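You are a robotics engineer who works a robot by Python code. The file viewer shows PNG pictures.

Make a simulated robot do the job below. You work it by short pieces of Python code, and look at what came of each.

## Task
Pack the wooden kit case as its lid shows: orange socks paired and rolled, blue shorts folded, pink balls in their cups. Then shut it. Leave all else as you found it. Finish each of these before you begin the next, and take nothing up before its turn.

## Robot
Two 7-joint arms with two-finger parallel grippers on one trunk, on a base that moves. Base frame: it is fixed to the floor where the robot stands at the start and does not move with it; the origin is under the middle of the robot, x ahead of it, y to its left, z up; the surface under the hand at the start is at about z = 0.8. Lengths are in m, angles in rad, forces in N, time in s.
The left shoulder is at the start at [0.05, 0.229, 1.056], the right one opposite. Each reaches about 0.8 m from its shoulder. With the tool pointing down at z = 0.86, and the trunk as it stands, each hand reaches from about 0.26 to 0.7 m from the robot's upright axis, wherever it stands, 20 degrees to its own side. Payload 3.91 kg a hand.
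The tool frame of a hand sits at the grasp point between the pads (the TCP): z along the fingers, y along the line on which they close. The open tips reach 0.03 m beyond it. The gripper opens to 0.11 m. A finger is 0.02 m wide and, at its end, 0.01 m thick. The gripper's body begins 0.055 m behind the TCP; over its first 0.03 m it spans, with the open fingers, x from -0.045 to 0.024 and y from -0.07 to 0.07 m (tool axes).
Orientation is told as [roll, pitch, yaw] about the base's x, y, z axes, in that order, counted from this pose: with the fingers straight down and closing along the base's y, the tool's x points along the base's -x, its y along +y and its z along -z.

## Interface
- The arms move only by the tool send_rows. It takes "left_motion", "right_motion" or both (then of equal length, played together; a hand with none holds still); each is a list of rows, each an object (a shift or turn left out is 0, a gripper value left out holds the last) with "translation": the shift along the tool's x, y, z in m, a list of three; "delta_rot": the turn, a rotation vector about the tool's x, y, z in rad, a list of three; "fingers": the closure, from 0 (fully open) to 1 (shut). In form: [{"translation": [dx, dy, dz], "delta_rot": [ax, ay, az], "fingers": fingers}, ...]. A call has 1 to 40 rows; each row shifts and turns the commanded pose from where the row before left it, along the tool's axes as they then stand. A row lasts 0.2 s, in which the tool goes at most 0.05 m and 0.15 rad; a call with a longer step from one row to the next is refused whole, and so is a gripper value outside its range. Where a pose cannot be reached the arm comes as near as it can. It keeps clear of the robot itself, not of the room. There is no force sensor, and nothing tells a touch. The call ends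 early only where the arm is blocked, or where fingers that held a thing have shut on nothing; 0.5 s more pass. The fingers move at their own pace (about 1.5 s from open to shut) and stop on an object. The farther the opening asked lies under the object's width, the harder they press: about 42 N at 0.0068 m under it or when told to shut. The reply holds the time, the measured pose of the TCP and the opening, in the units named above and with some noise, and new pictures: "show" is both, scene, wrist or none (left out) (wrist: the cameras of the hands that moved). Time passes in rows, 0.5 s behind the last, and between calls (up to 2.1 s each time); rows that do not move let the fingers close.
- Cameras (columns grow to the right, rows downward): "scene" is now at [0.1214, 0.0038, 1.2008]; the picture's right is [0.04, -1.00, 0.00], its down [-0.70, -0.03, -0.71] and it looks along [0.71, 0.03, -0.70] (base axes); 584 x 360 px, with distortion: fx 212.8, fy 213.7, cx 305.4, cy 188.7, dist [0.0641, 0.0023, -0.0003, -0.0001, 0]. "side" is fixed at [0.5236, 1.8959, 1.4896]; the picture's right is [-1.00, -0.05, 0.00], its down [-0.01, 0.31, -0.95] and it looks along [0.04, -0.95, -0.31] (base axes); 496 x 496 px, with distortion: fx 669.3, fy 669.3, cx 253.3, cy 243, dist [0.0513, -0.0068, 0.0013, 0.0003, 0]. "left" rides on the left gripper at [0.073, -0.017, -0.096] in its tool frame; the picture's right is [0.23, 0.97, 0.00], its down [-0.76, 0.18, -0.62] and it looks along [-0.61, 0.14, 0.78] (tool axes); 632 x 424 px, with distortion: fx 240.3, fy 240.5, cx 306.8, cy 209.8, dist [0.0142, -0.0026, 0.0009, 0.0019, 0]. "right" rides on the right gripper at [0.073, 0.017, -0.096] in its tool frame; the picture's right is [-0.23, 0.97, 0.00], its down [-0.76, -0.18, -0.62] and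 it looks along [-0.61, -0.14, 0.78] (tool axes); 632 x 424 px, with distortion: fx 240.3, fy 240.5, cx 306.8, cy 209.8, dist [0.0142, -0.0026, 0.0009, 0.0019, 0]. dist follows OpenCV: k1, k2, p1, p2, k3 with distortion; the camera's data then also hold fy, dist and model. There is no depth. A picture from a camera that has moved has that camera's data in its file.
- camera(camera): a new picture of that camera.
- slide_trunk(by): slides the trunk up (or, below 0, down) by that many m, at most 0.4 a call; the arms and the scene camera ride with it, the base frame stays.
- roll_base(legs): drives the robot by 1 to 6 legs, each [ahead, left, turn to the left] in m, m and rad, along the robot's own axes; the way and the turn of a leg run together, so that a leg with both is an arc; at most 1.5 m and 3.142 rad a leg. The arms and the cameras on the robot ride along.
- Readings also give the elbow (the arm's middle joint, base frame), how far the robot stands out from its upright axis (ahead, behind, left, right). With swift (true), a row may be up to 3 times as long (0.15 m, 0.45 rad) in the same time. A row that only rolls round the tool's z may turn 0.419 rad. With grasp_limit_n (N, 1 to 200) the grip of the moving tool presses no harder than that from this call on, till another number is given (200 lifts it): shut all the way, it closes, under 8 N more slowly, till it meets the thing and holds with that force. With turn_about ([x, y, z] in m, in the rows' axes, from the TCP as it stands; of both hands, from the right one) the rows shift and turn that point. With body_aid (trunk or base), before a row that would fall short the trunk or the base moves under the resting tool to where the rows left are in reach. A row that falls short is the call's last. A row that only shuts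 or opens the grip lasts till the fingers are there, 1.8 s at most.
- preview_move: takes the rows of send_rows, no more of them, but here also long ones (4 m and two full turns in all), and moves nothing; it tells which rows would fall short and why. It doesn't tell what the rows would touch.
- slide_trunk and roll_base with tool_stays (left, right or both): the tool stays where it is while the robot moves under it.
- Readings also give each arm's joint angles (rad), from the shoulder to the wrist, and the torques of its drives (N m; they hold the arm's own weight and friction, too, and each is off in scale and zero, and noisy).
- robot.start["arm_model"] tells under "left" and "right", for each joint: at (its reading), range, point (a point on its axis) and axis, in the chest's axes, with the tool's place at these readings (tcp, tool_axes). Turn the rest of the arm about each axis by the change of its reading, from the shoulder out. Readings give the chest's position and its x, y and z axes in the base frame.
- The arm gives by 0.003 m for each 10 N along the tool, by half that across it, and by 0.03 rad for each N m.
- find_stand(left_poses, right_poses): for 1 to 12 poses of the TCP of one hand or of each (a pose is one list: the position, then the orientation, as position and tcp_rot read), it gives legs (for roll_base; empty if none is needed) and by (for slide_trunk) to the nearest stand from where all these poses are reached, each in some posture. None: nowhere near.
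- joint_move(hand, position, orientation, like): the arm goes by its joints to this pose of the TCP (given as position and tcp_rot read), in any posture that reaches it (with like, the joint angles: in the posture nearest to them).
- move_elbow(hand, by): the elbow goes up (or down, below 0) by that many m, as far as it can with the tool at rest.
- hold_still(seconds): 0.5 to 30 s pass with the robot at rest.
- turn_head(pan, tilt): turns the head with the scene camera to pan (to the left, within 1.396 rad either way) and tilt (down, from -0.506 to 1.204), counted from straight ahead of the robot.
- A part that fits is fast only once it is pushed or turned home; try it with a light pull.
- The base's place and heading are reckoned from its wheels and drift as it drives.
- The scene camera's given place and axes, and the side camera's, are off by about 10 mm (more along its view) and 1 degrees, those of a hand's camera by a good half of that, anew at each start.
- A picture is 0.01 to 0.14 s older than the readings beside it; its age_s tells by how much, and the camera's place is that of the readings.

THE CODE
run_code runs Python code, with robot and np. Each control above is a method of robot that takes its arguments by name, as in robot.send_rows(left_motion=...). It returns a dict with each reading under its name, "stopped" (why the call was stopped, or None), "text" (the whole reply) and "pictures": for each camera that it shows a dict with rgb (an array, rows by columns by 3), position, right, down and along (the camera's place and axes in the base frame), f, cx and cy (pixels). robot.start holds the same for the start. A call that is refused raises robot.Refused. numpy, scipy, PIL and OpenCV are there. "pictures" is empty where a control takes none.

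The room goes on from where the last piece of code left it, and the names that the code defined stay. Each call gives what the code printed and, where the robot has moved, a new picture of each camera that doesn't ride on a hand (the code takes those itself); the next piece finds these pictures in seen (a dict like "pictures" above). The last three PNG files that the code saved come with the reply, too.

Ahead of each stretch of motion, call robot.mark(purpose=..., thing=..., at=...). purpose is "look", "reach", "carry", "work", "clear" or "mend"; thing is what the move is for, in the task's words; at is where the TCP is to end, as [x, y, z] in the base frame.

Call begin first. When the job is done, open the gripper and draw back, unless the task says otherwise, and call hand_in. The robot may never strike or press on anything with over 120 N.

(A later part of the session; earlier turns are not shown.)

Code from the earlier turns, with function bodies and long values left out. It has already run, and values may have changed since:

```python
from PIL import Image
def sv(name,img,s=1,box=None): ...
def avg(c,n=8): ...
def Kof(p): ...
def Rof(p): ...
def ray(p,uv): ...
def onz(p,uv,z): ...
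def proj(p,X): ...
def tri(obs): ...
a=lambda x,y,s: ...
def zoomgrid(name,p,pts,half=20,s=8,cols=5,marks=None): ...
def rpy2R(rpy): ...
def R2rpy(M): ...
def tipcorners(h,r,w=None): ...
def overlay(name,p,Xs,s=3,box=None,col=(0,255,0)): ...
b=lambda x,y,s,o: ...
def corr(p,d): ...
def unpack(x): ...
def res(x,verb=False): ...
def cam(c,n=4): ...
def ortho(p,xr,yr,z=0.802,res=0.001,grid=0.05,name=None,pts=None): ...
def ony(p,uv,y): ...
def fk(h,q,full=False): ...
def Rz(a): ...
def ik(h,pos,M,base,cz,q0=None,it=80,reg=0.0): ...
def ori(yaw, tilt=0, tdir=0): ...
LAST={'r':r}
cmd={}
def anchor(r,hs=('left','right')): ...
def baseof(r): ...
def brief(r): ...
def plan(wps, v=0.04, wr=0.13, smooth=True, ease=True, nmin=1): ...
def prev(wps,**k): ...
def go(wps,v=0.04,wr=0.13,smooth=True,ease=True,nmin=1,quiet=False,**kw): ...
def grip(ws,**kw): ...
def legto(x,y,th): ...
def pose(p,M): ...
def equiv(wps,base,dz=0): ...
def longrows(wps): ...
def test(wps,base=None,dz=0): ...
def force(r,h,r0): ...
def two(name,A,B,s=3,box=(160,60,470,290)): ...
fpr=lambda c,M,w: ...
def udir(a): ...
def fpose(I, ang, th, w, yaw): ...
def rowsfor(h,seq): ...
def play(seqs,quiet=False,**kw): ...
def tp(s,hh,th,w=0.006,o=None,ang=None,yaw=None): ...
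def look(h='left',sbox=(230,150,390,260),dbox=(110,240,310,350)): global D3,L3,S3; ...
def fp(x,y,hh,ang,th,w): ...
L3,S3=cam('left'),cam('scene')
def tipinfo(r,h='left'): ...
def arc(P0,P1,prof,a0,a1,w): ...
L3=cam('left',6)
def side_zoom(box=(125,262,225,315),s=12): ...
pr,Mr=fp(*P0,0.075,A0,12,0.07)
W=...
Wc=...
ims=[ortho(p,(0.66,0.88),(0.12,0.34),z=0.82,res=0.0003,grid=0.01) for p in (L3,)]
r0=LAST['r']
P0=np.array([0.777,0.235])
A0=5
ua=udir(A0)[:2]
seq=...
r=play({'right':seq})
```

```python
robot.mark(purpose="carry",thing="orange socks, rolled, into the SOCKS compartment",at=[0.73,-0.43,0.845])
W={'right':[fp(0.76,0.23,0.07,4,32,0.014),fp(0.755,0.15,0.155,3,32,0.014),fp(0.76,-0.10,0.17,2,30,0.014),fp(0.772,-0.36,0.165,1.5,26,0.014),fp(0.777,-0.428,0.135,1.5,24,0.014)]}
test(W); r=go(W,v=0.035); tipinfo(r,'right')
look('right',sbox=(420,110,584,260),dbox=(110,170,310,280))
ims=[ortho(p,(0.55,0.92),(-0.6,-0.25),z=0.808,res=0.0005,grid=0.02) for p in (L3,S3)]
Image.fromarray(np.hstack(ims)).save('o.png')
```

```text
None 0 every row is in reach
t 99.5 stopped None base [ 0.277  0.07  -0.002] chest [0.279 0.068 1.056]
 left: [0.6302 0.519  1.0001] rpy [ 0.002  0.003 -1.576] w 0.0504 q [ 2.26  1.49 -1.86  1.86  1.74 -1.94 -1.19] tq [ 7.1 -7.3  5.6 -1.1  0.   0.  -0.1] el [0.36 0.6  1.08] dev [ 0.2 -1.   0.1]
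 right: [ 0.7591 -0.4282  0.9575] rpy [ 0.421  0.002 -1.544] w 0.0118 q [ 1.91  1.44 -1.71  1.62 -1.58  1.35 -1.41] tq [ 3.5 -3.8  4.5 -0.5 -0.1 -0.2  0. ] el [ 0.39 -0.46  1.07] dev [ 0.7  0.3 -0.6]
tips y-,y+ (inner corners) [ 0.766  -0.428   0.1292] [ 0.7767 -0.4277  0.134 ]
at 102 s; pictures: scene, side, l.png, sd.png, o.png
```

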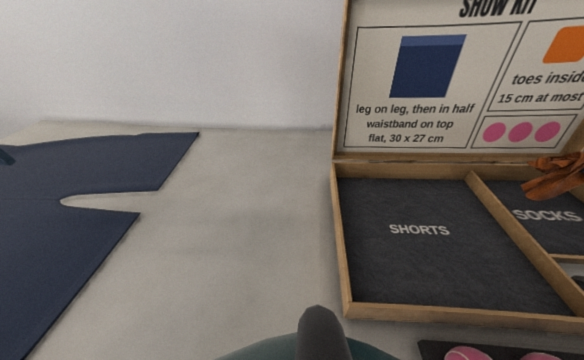

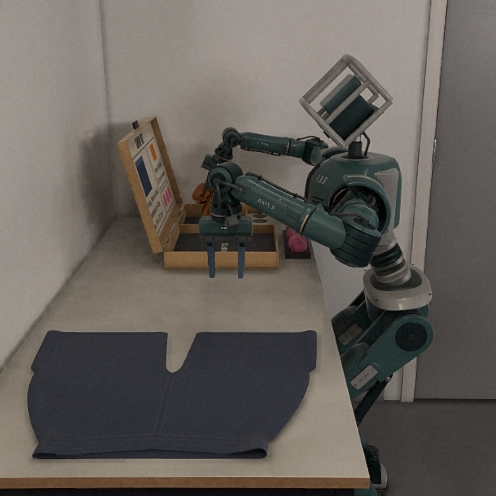

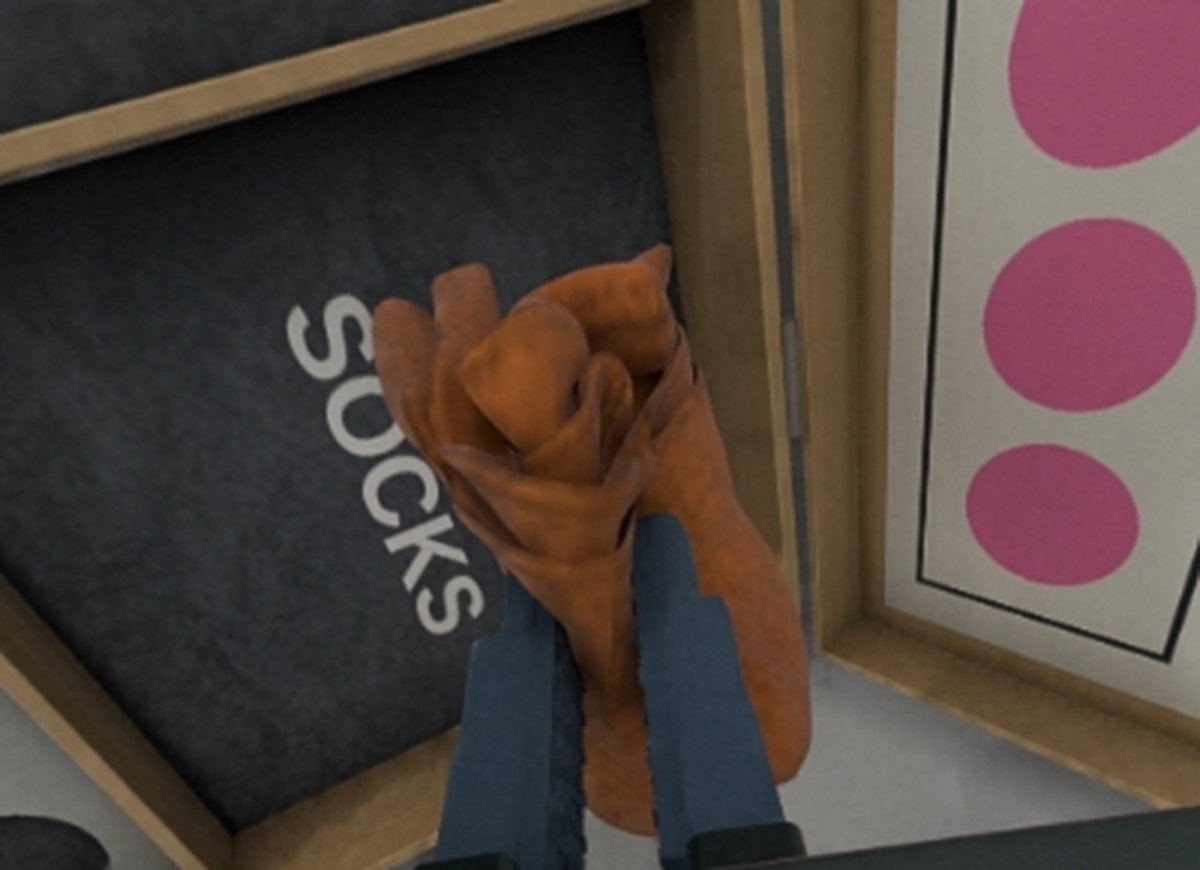

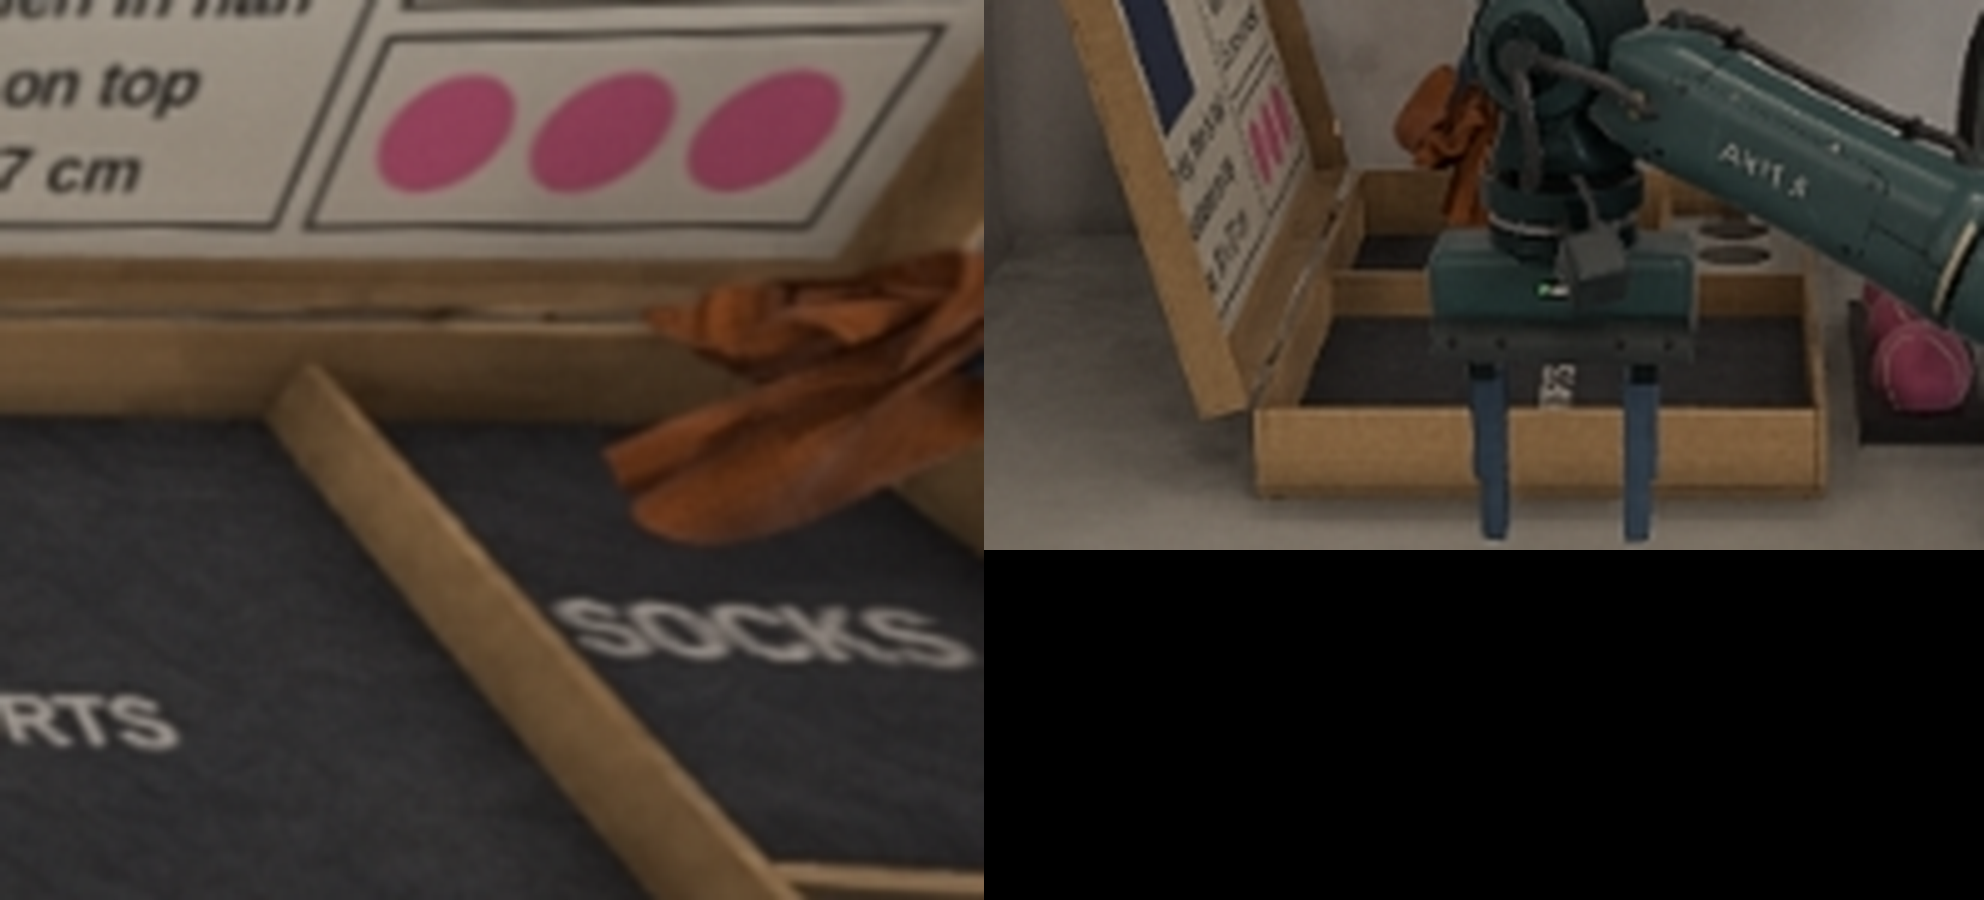

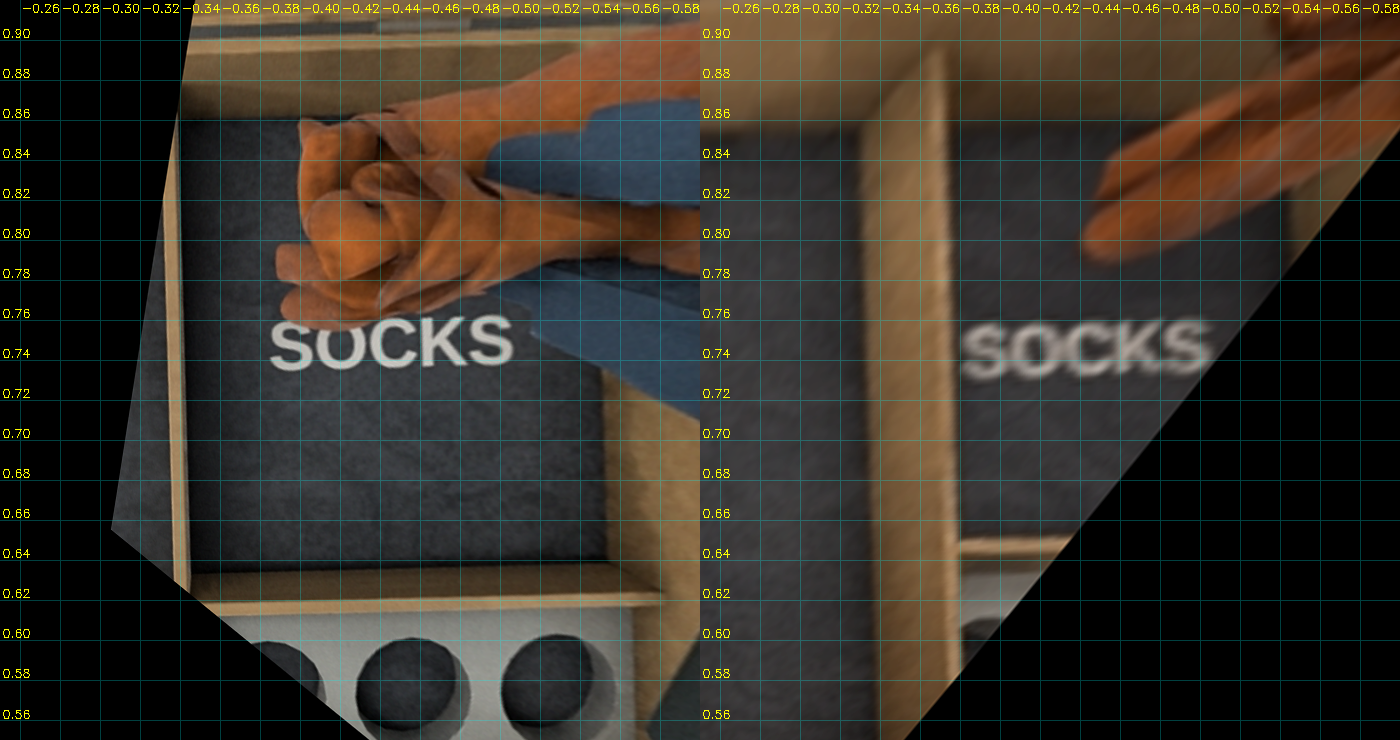

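```python
W={'right':[fp(0.80,-0.441,0.105,1.5,24,0.014),fp(0.796,-0.442,0.084,1.5,24,0.014),fp(0.768,-0.443,0.054,1.5,24,0.014),fp(0.742,-0.443,0.036,1.5,24,0.014),fp(0.731,-0.443,0.031,1.5,24,0.014)]}
test(W); r=go(W,v=0.018); tipinfo(r,'right')
look('right',sbox=(440,150,584,280),dbox=(110,170,310,280))
```

```text
None 0 every row is in reach
t 105.0 stopped None base [ 0.277  0.07  -0.002] chest [0.279 0.069 1.056]
 left: [0.6301 0.5192 1.    ] rpy [ 0.003  0.003 -1.576] w 0.0504 q [ 2.26  1.49 -1.86  1.86  1.74 -1.94 -1.19] tq [ 6.9 -6.6  6.  -0.7  0.1  0.   0. ] el [0.36 0.6  1.08] dev [ 0.1 -0.8  0. ]
 right: [ 0.713  -0.4423  0.8557] rpy [ 0.429  0.    -1.541] w 0.012 q [ 1.7   1.62 -1.78  1.77 -1.65  1.07 -1.43] tq [ 0.9 -0.   3.4 -0.5  0.   0.4 -0. ] el [ 0.34 -0.47  1.05] dev [0.6 1.2 1.6]
tips y-,y+ (inner corners) [ 0.72   -0.4421  0.0274] [ 0.7309 -0.4418  0.0324]
at 105 s; pictures: scene, side, l.png, sd.png
```

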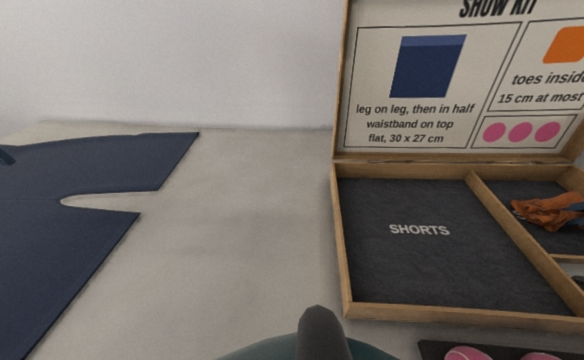

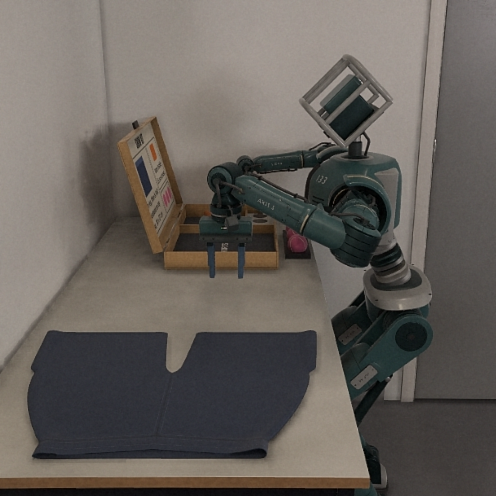

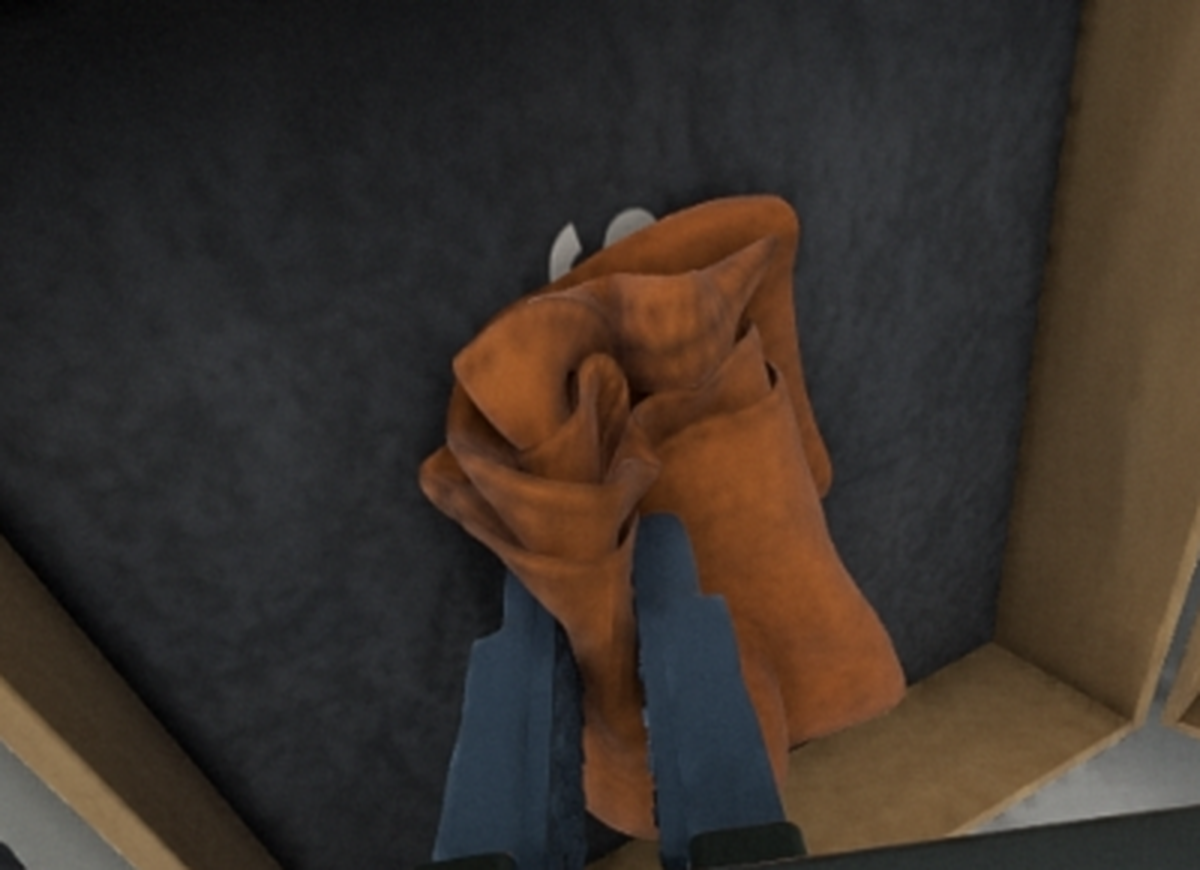

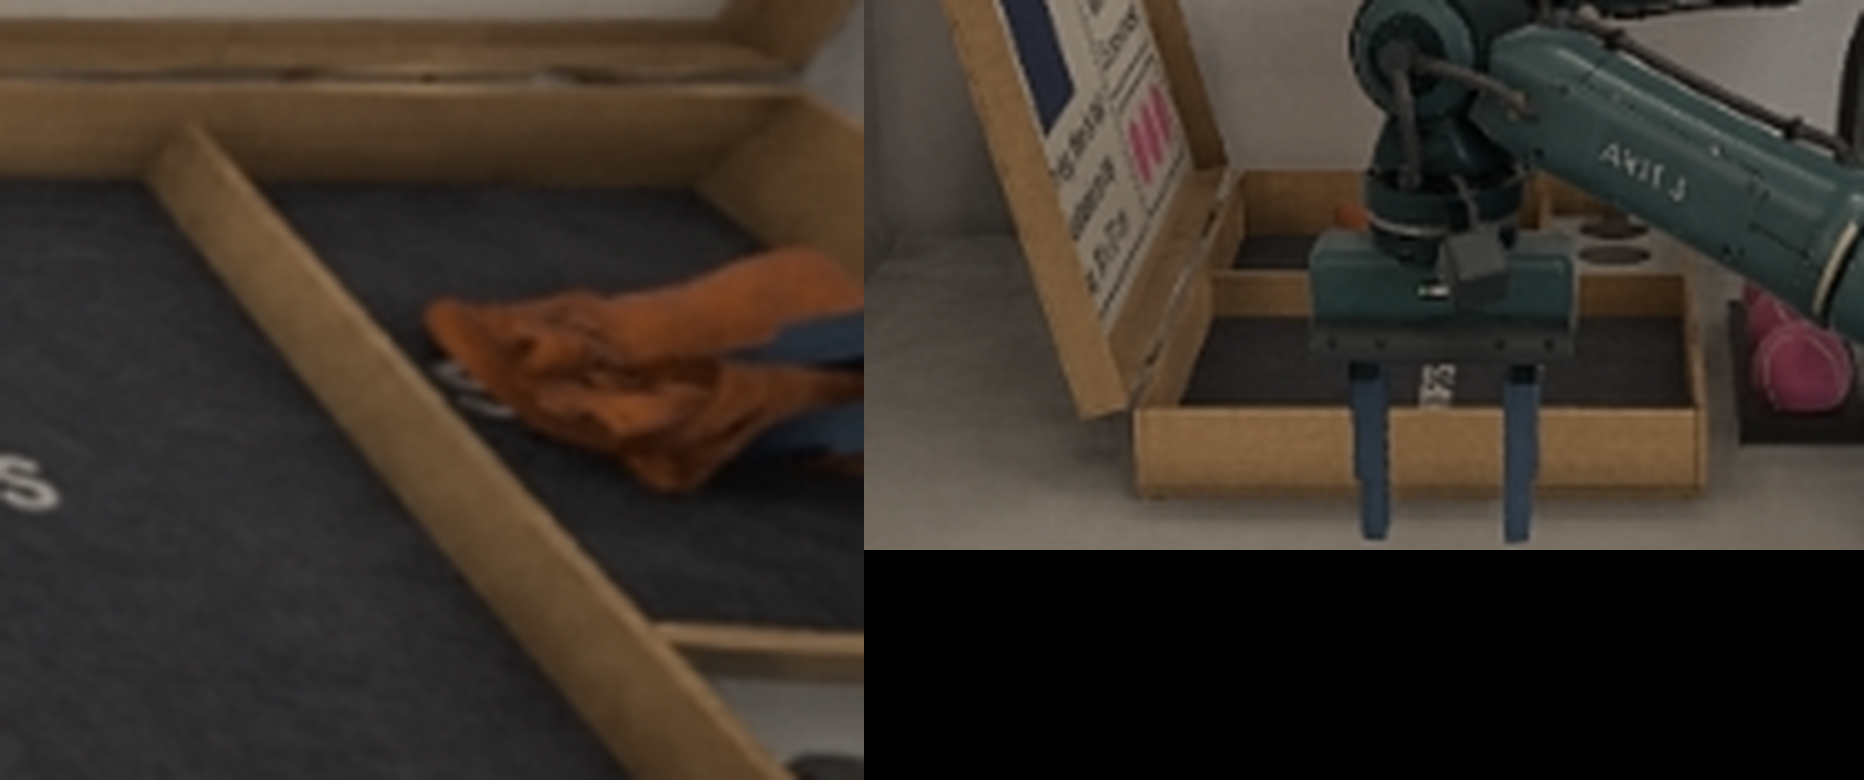

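```python
robot.mark(purpose="clear",thing="orange socks in the case",at=[0.70,-0.43,0.95])
r=grip({'right':0.05})
p,M=cmd['right']
r=go({'right':[(p-M[:,2]*0.045,M,0.05),((0.70,-0.43,0.95),ori(-85,12,0),0.05)]},v=0.025)
look('right',sbox=(440,150,584,280),dbox=(110,170,310,280))
ortho(L3,(0.52,0.9),(-0.6,-0.3),z=0.825,res=0.0004,grid=0.02,name='o.png')
RS=L3
```

```text
t 105.8 stopped None base [ 0.277  0.07  -0.002] chest [0.279 0.068 1.056]
 left: [0.6302 0.519  1.0001] rpy [ 0.002  0.003 -1.576] w 0.0504 q [ 2.26  1.49 -1.86  1.86  1.74 -1.94 -1.19] tq [ 7.  -7.   5.4 -1.1  0.1 -0.   0. ] el [0.36 0.6  1.08] dev [ 0.2 -1.   0.1]
 right: [ 0.7121 -0.4424  0.8538] rpy [ 0.421  0.    -1.541] w 0.0499 q [ 1.7   1.62 -1.78  1.77 -1.65  1.07 -1.43] tq [ 2.3 -1.7  4.6 -0.7 -0.  -0.1 -0. ] el [ 0.34 -0.47  1.05] dev [-0.3  1.1 -0.3]
t 107.8 stopped None base [ 0.277  0.07  -0.002] chest [0.279 0.068 1.055]
 left: [0.6303 0.519  1.0001] rpy [ 0.002  0.003 -1.576] w 0.0504 q [ 2.26  1.49 -1.86  1.86  1.74 -1.94 -1.19] tq [ 6.7 -7.1  5.9 -1.5  0.1  0.  -0. ] el [0.36 0.6  1.08] dev [ 0.3 -1.   0.1]
 right: [ 0.6999 -0.4289  0.9507] rpy [ 0.208 -0.014 -1.487] w 0.0499 q [ 1.9   1.5  -1.66  1.69 -1.56  1.6  -1.46] tq [ 3.5 -4.3  4.4 -0.4 -0.1  0.   0. ] el [ 0.37 -0.47  1.07] dev [-0.1  1.1  0.7]
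at 108 s; pictures: scene, side, l.png, sd.png, o.png
```

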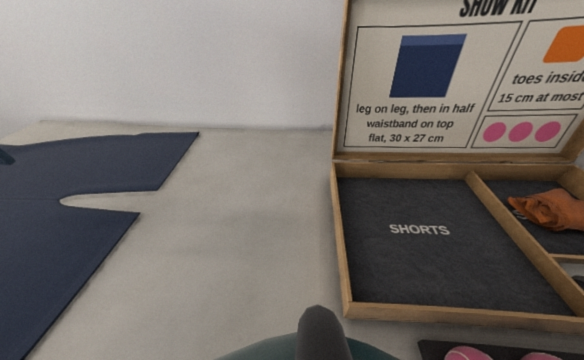

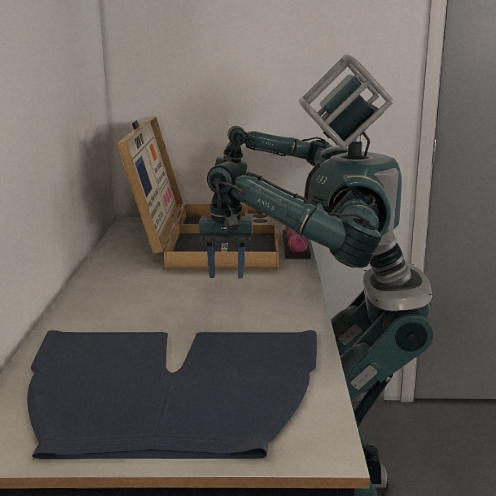

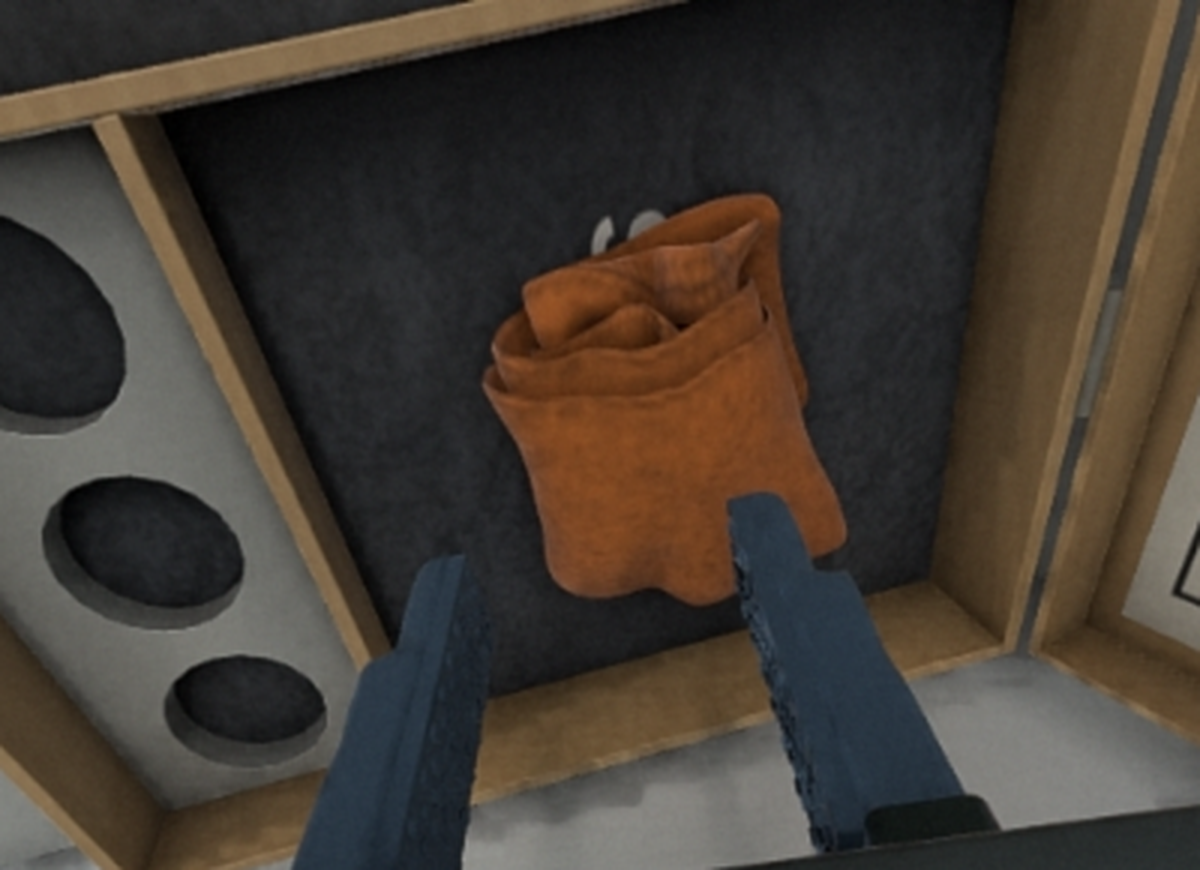

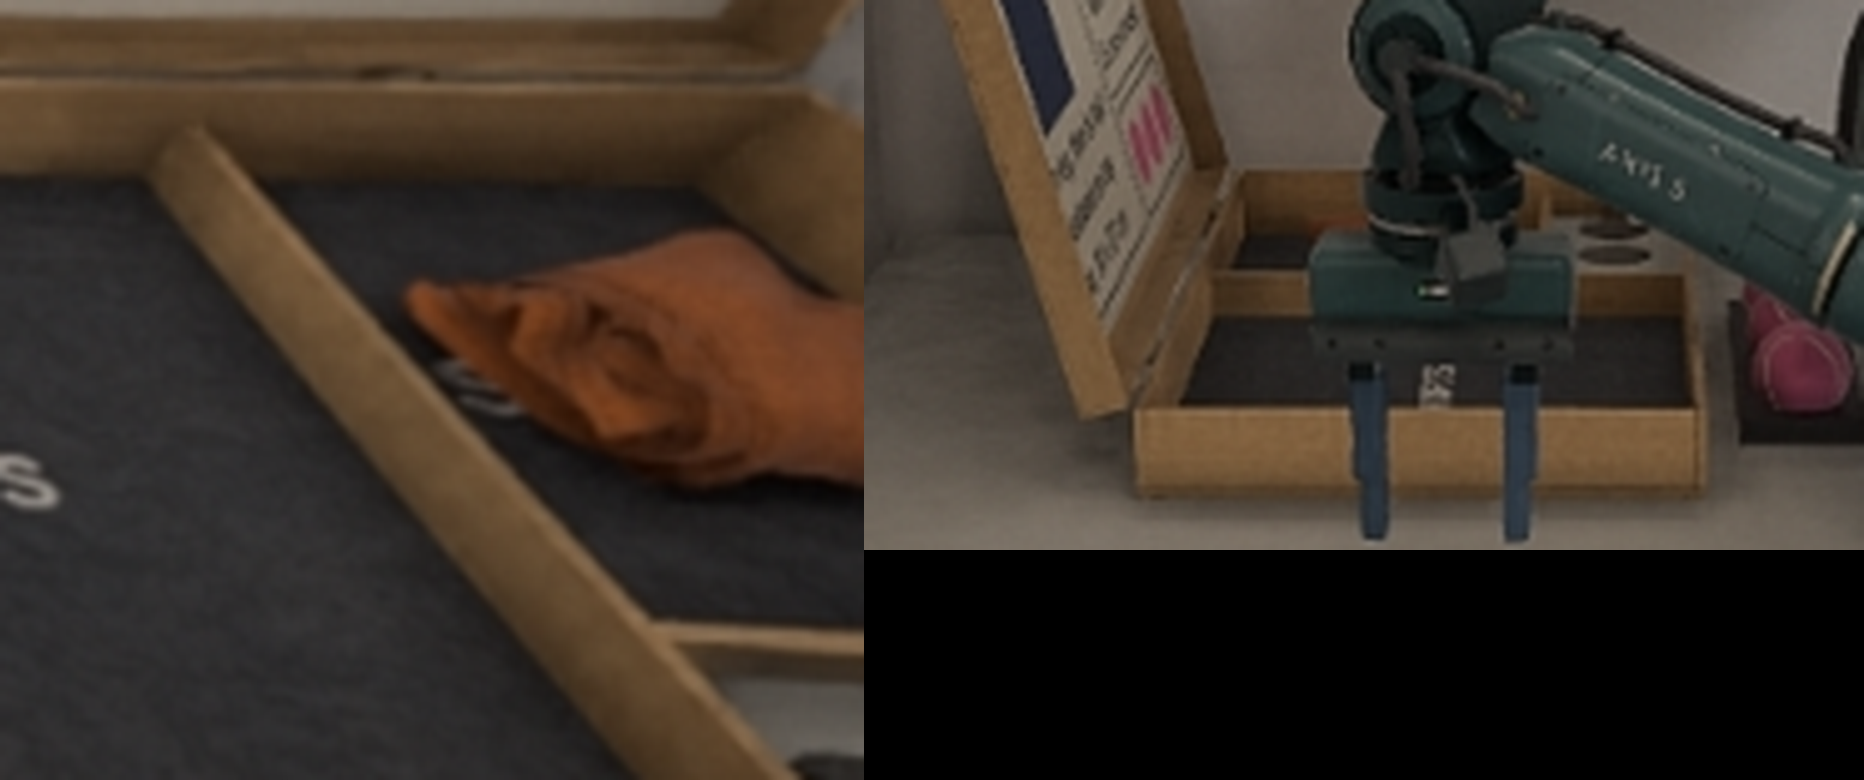

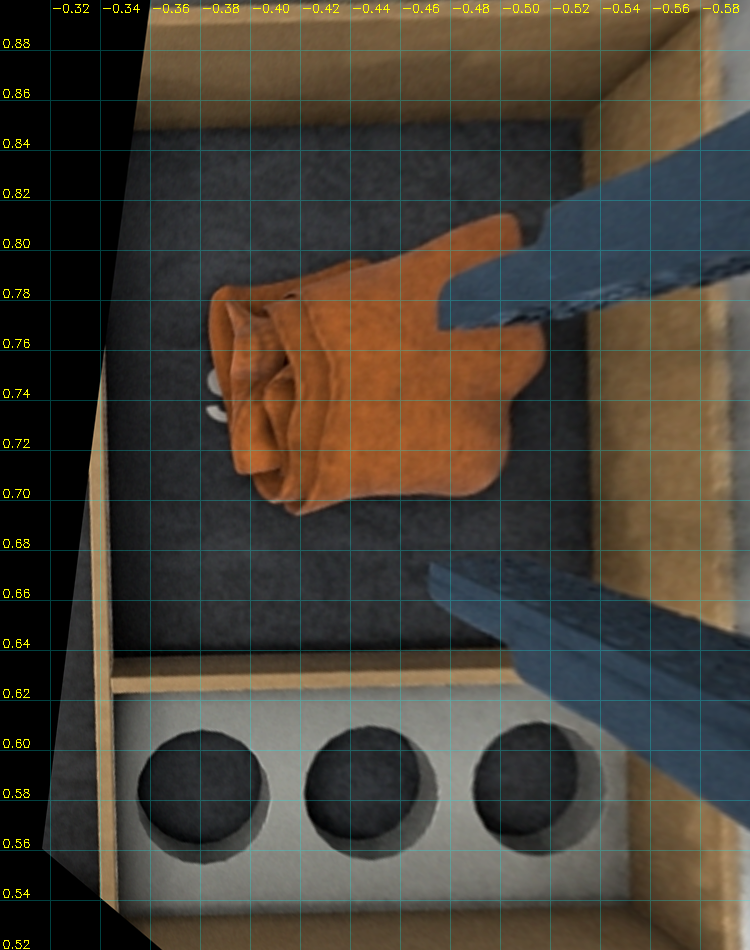

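```python
robot.mark(purpose="work",thing="orange socks: tuck the toes into the roll",at=[0.752,-0.436,0.847])
W={'right':[((0.735,-0.433,0.935),ori(-35,4,0),0.11),((0.752,-0.436,0.895),ori(4),0.11)]}
test(W); r=go(W)
look('right',sbox=(440,150,584,280),dbox=(110,170,310,280))
ortho(L3,(0.62,0.88),(-0.57,-0.32),z=0.828,res=0.0003,grid=0.01,name='o.png',pts=fpr(np.array([0.752,-0.436]),ori(4),0.11))
```

```text
None 0 right hand would fall short: row 2 (row 2: joint 7 at its end (1 is at the shoulder); short by 0.006 m and 0.087 rad; another posture of the arm reaches the last pose; with body_aid the robot looks for a place from which the rows are in reach)
t 111.1 stopped None base [ 0.277  0.07  -0.002] chest [0.279 0.068 1.056]
 left: [0.6302 0.519  1.0001] rpy [ 0.002  0.003 -1.576] w 0.0504 q [ 2.26  1.49 -1.86  1.86  1.74 -1.94 -1.19] tq [ 6.6 -7.2  6.  -1.2  0.1  0.1  0.1] el [0.36 0.6  1.08] dev [ 0.2 -1.   0.1]
 right: [ 0.7503 -0.4338  0.902 ] rpy [-0.002 -0.007 -0.023] w 0.1099 q [ 1.65  1.24 -1.56  1.35 -1.57  1.65 -3.01] tq [ 5.8 -0.5  3.8 -0.5 -0.1  0.2 -0. ] el [ 0.45 -0.45  1.06] dev [-1.7  2.2  7. ]
at 111 s; pictures: scene, side, l.png, sd.png, o.png
```

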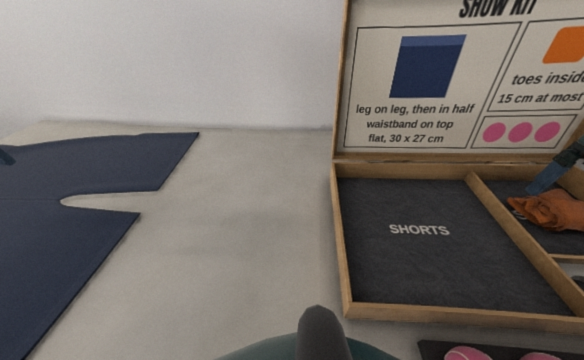

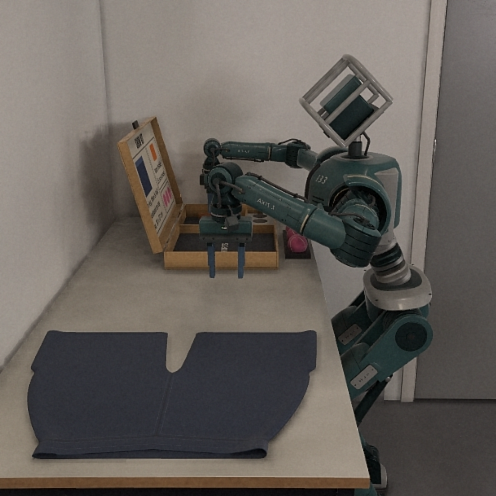

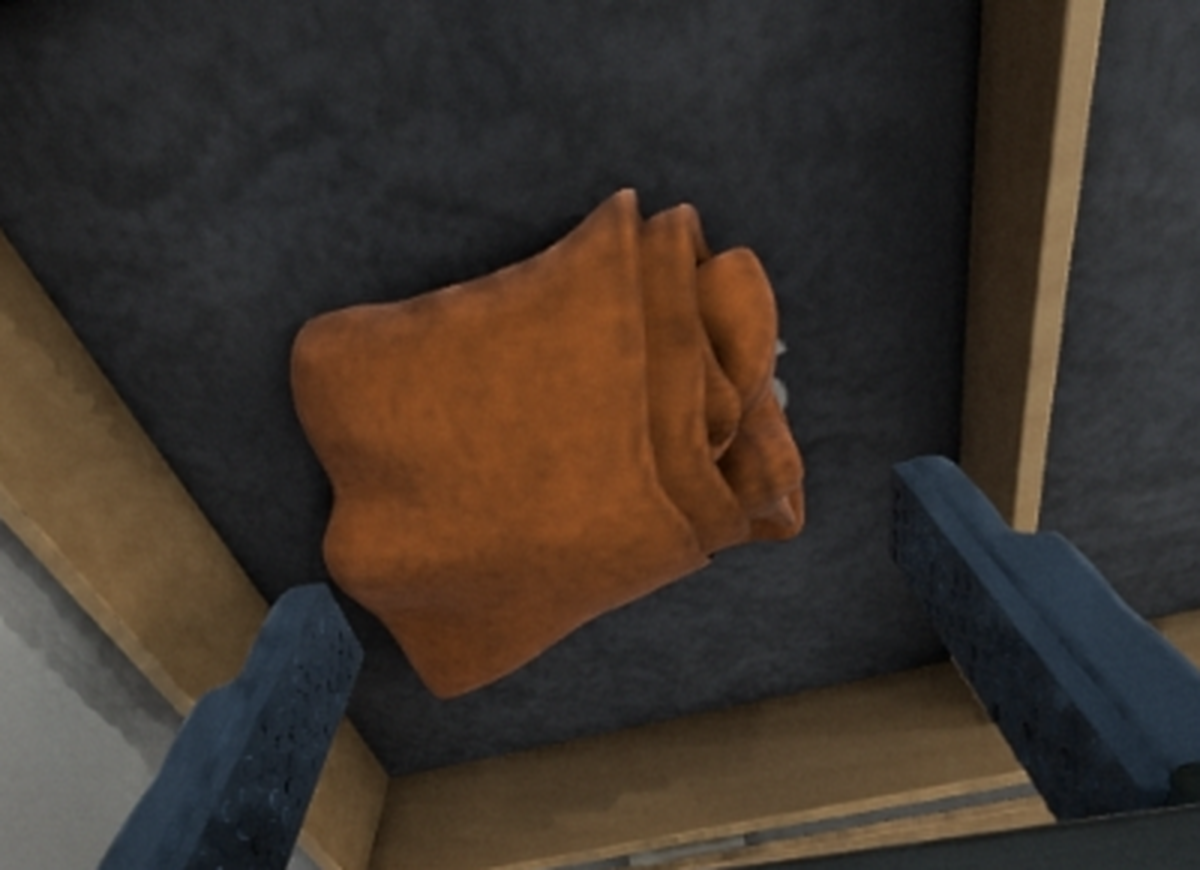

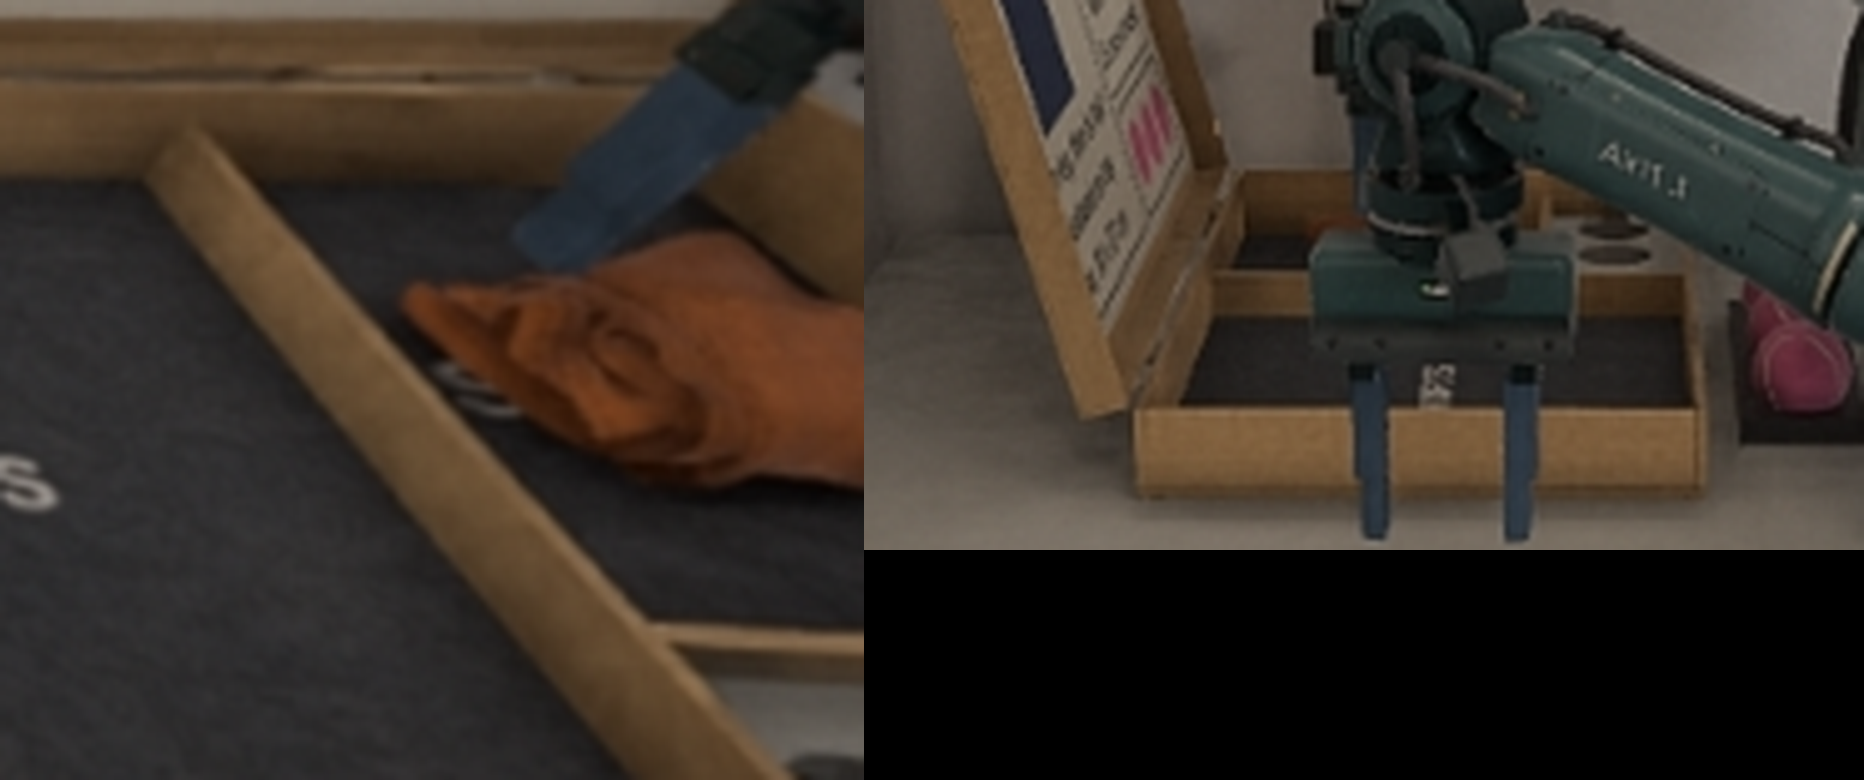

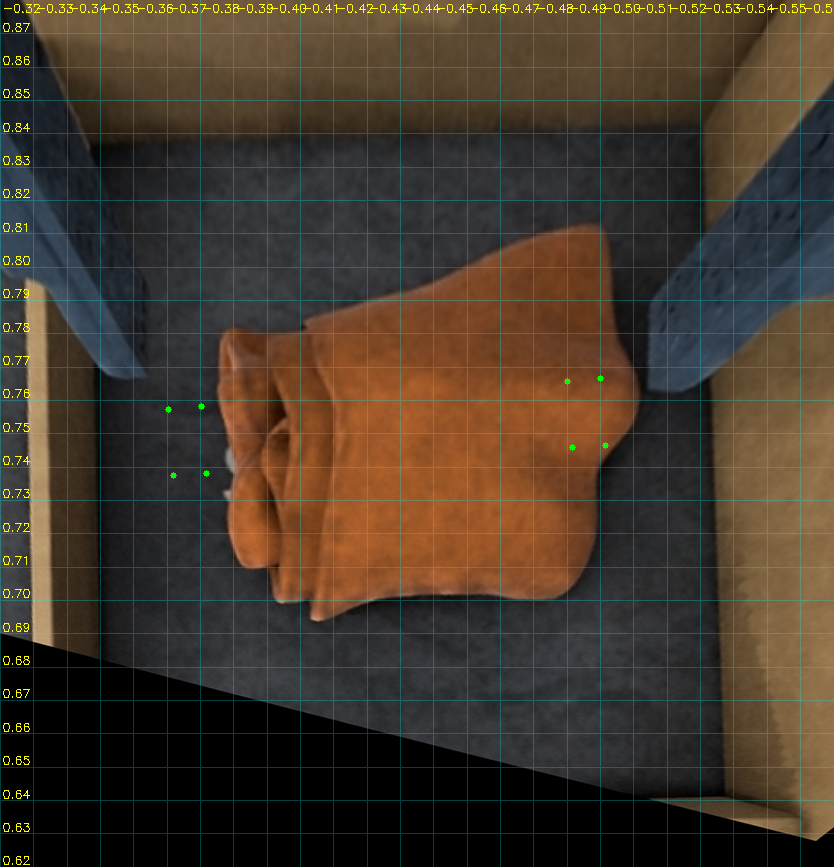

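```python
print(LAST['r']['text'][-600:])
anchor(LAST['r'],['right'])
Mq=ori(-7)
W={'right':[((0.748,-0.437,0.875),Mq,0.11),((0.748,-0.437,0.847),Mq,0.11)]}
test(W); r=go(W,v=0.015)
pq=cmd['right'][0]
r=play({'right':[(pq+[0,-0.002*i,0],Mq,w) for i,w in enumerate((0.10,0.09,0.08,0.072,0.072))]})
look('right',sbox=(440,150,584,280),dbox=(110,170,310,280))
```

```text
.007]
right_joint torques: [5.84, -0.53, 3.75, -0.49, -0.09, 0.15, -0.04]
right_elbow: [0.4501, -0.4469, 1.065]
right hand out of reach, approached as far as the arm can: row 14 (row 14: joint 7 at its end (1 is at the shoulder); short by 0.004 m and 0.052 rad)
right joints allow a turn about the tool's z of: [5.934, 0.0]
trunk travel left (down, up): [-0.276, 0.227]
robot x, y, heading: [0.2768, 0.0702, -0.002]
stands out: [0.51, 0.3, 0.59, 0.58]
chest position: [0.2791, 0.0683, 1.0562]
chest axes: [[1.0, 0.0041, 0.0001], [-0.0041, 1.0, 0.0], [-0.0001, 0.0, 1.0]]
head pan, tilt: [0.042, 0.78]
None 0 every row is in reach
t 112.8 stopped None base [ 0.277  0.07  -0.002] chest [0.279 0.068 1.056]
 left: [0.6303 0.5189 1.0001] rpy [ 0.002  0.003 -1.576] w 0.0504 q [ 2.26  1.49 -1.86  1.86  1.74 -1.94 -1.19] tq [ 6.5 -6.1  5.7 -1.1  0.1  0.1  0. ] el [0.36 0.6  1.08] dev [ 0.3 -1.1  0.1]
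 right: [ 0.7478 -0.4372  0.847 ] rpy [ 0.007 -0.005 -0.119] w 0.1099 q [ 1.53  1.25 -1.58  1.35 -1.57  1.51 -2.92] tq [ 5.6  2.3  4.2 -0.  -0.1  0.2  0. ] el [ 0.45 -0.45  1.05] dev [-0.2 -0.2  0. ]
t 114.4 stopped None base [ 0.277  0.07  -0.002] chest [0.279 0.068 1.056]
 left: [0.6303 0.5189 1.0001] rpy [ 0.002  0.003 -1.576] w 0.0504 q [ 2.26  1.49 -1.86  1.86  1.74 -1.94 -1.19] tq [ 6.9 -6.8  5.8 -1.1  0.1  0.   0. ] el [0.36 0.6  1.08] dev [ 0.3 -1.1  0.1]
 right: [ 0.748  -0.4453  0.8469] rpy [ 0.007 -0.003 -0.119] w 0.0722 q [ 1.53  1.25 -1.58  1.32 -1.56  1.52 -2.95] tq [ 4.8  0.9  4.7 -0.5 -0.1  0.2 -0. ] el [ 0.45 -0.45  1.05] dev [ 0.  -0.3 -0.1]
at 115 s; pictures: scene, side, l.png, sd.png
```

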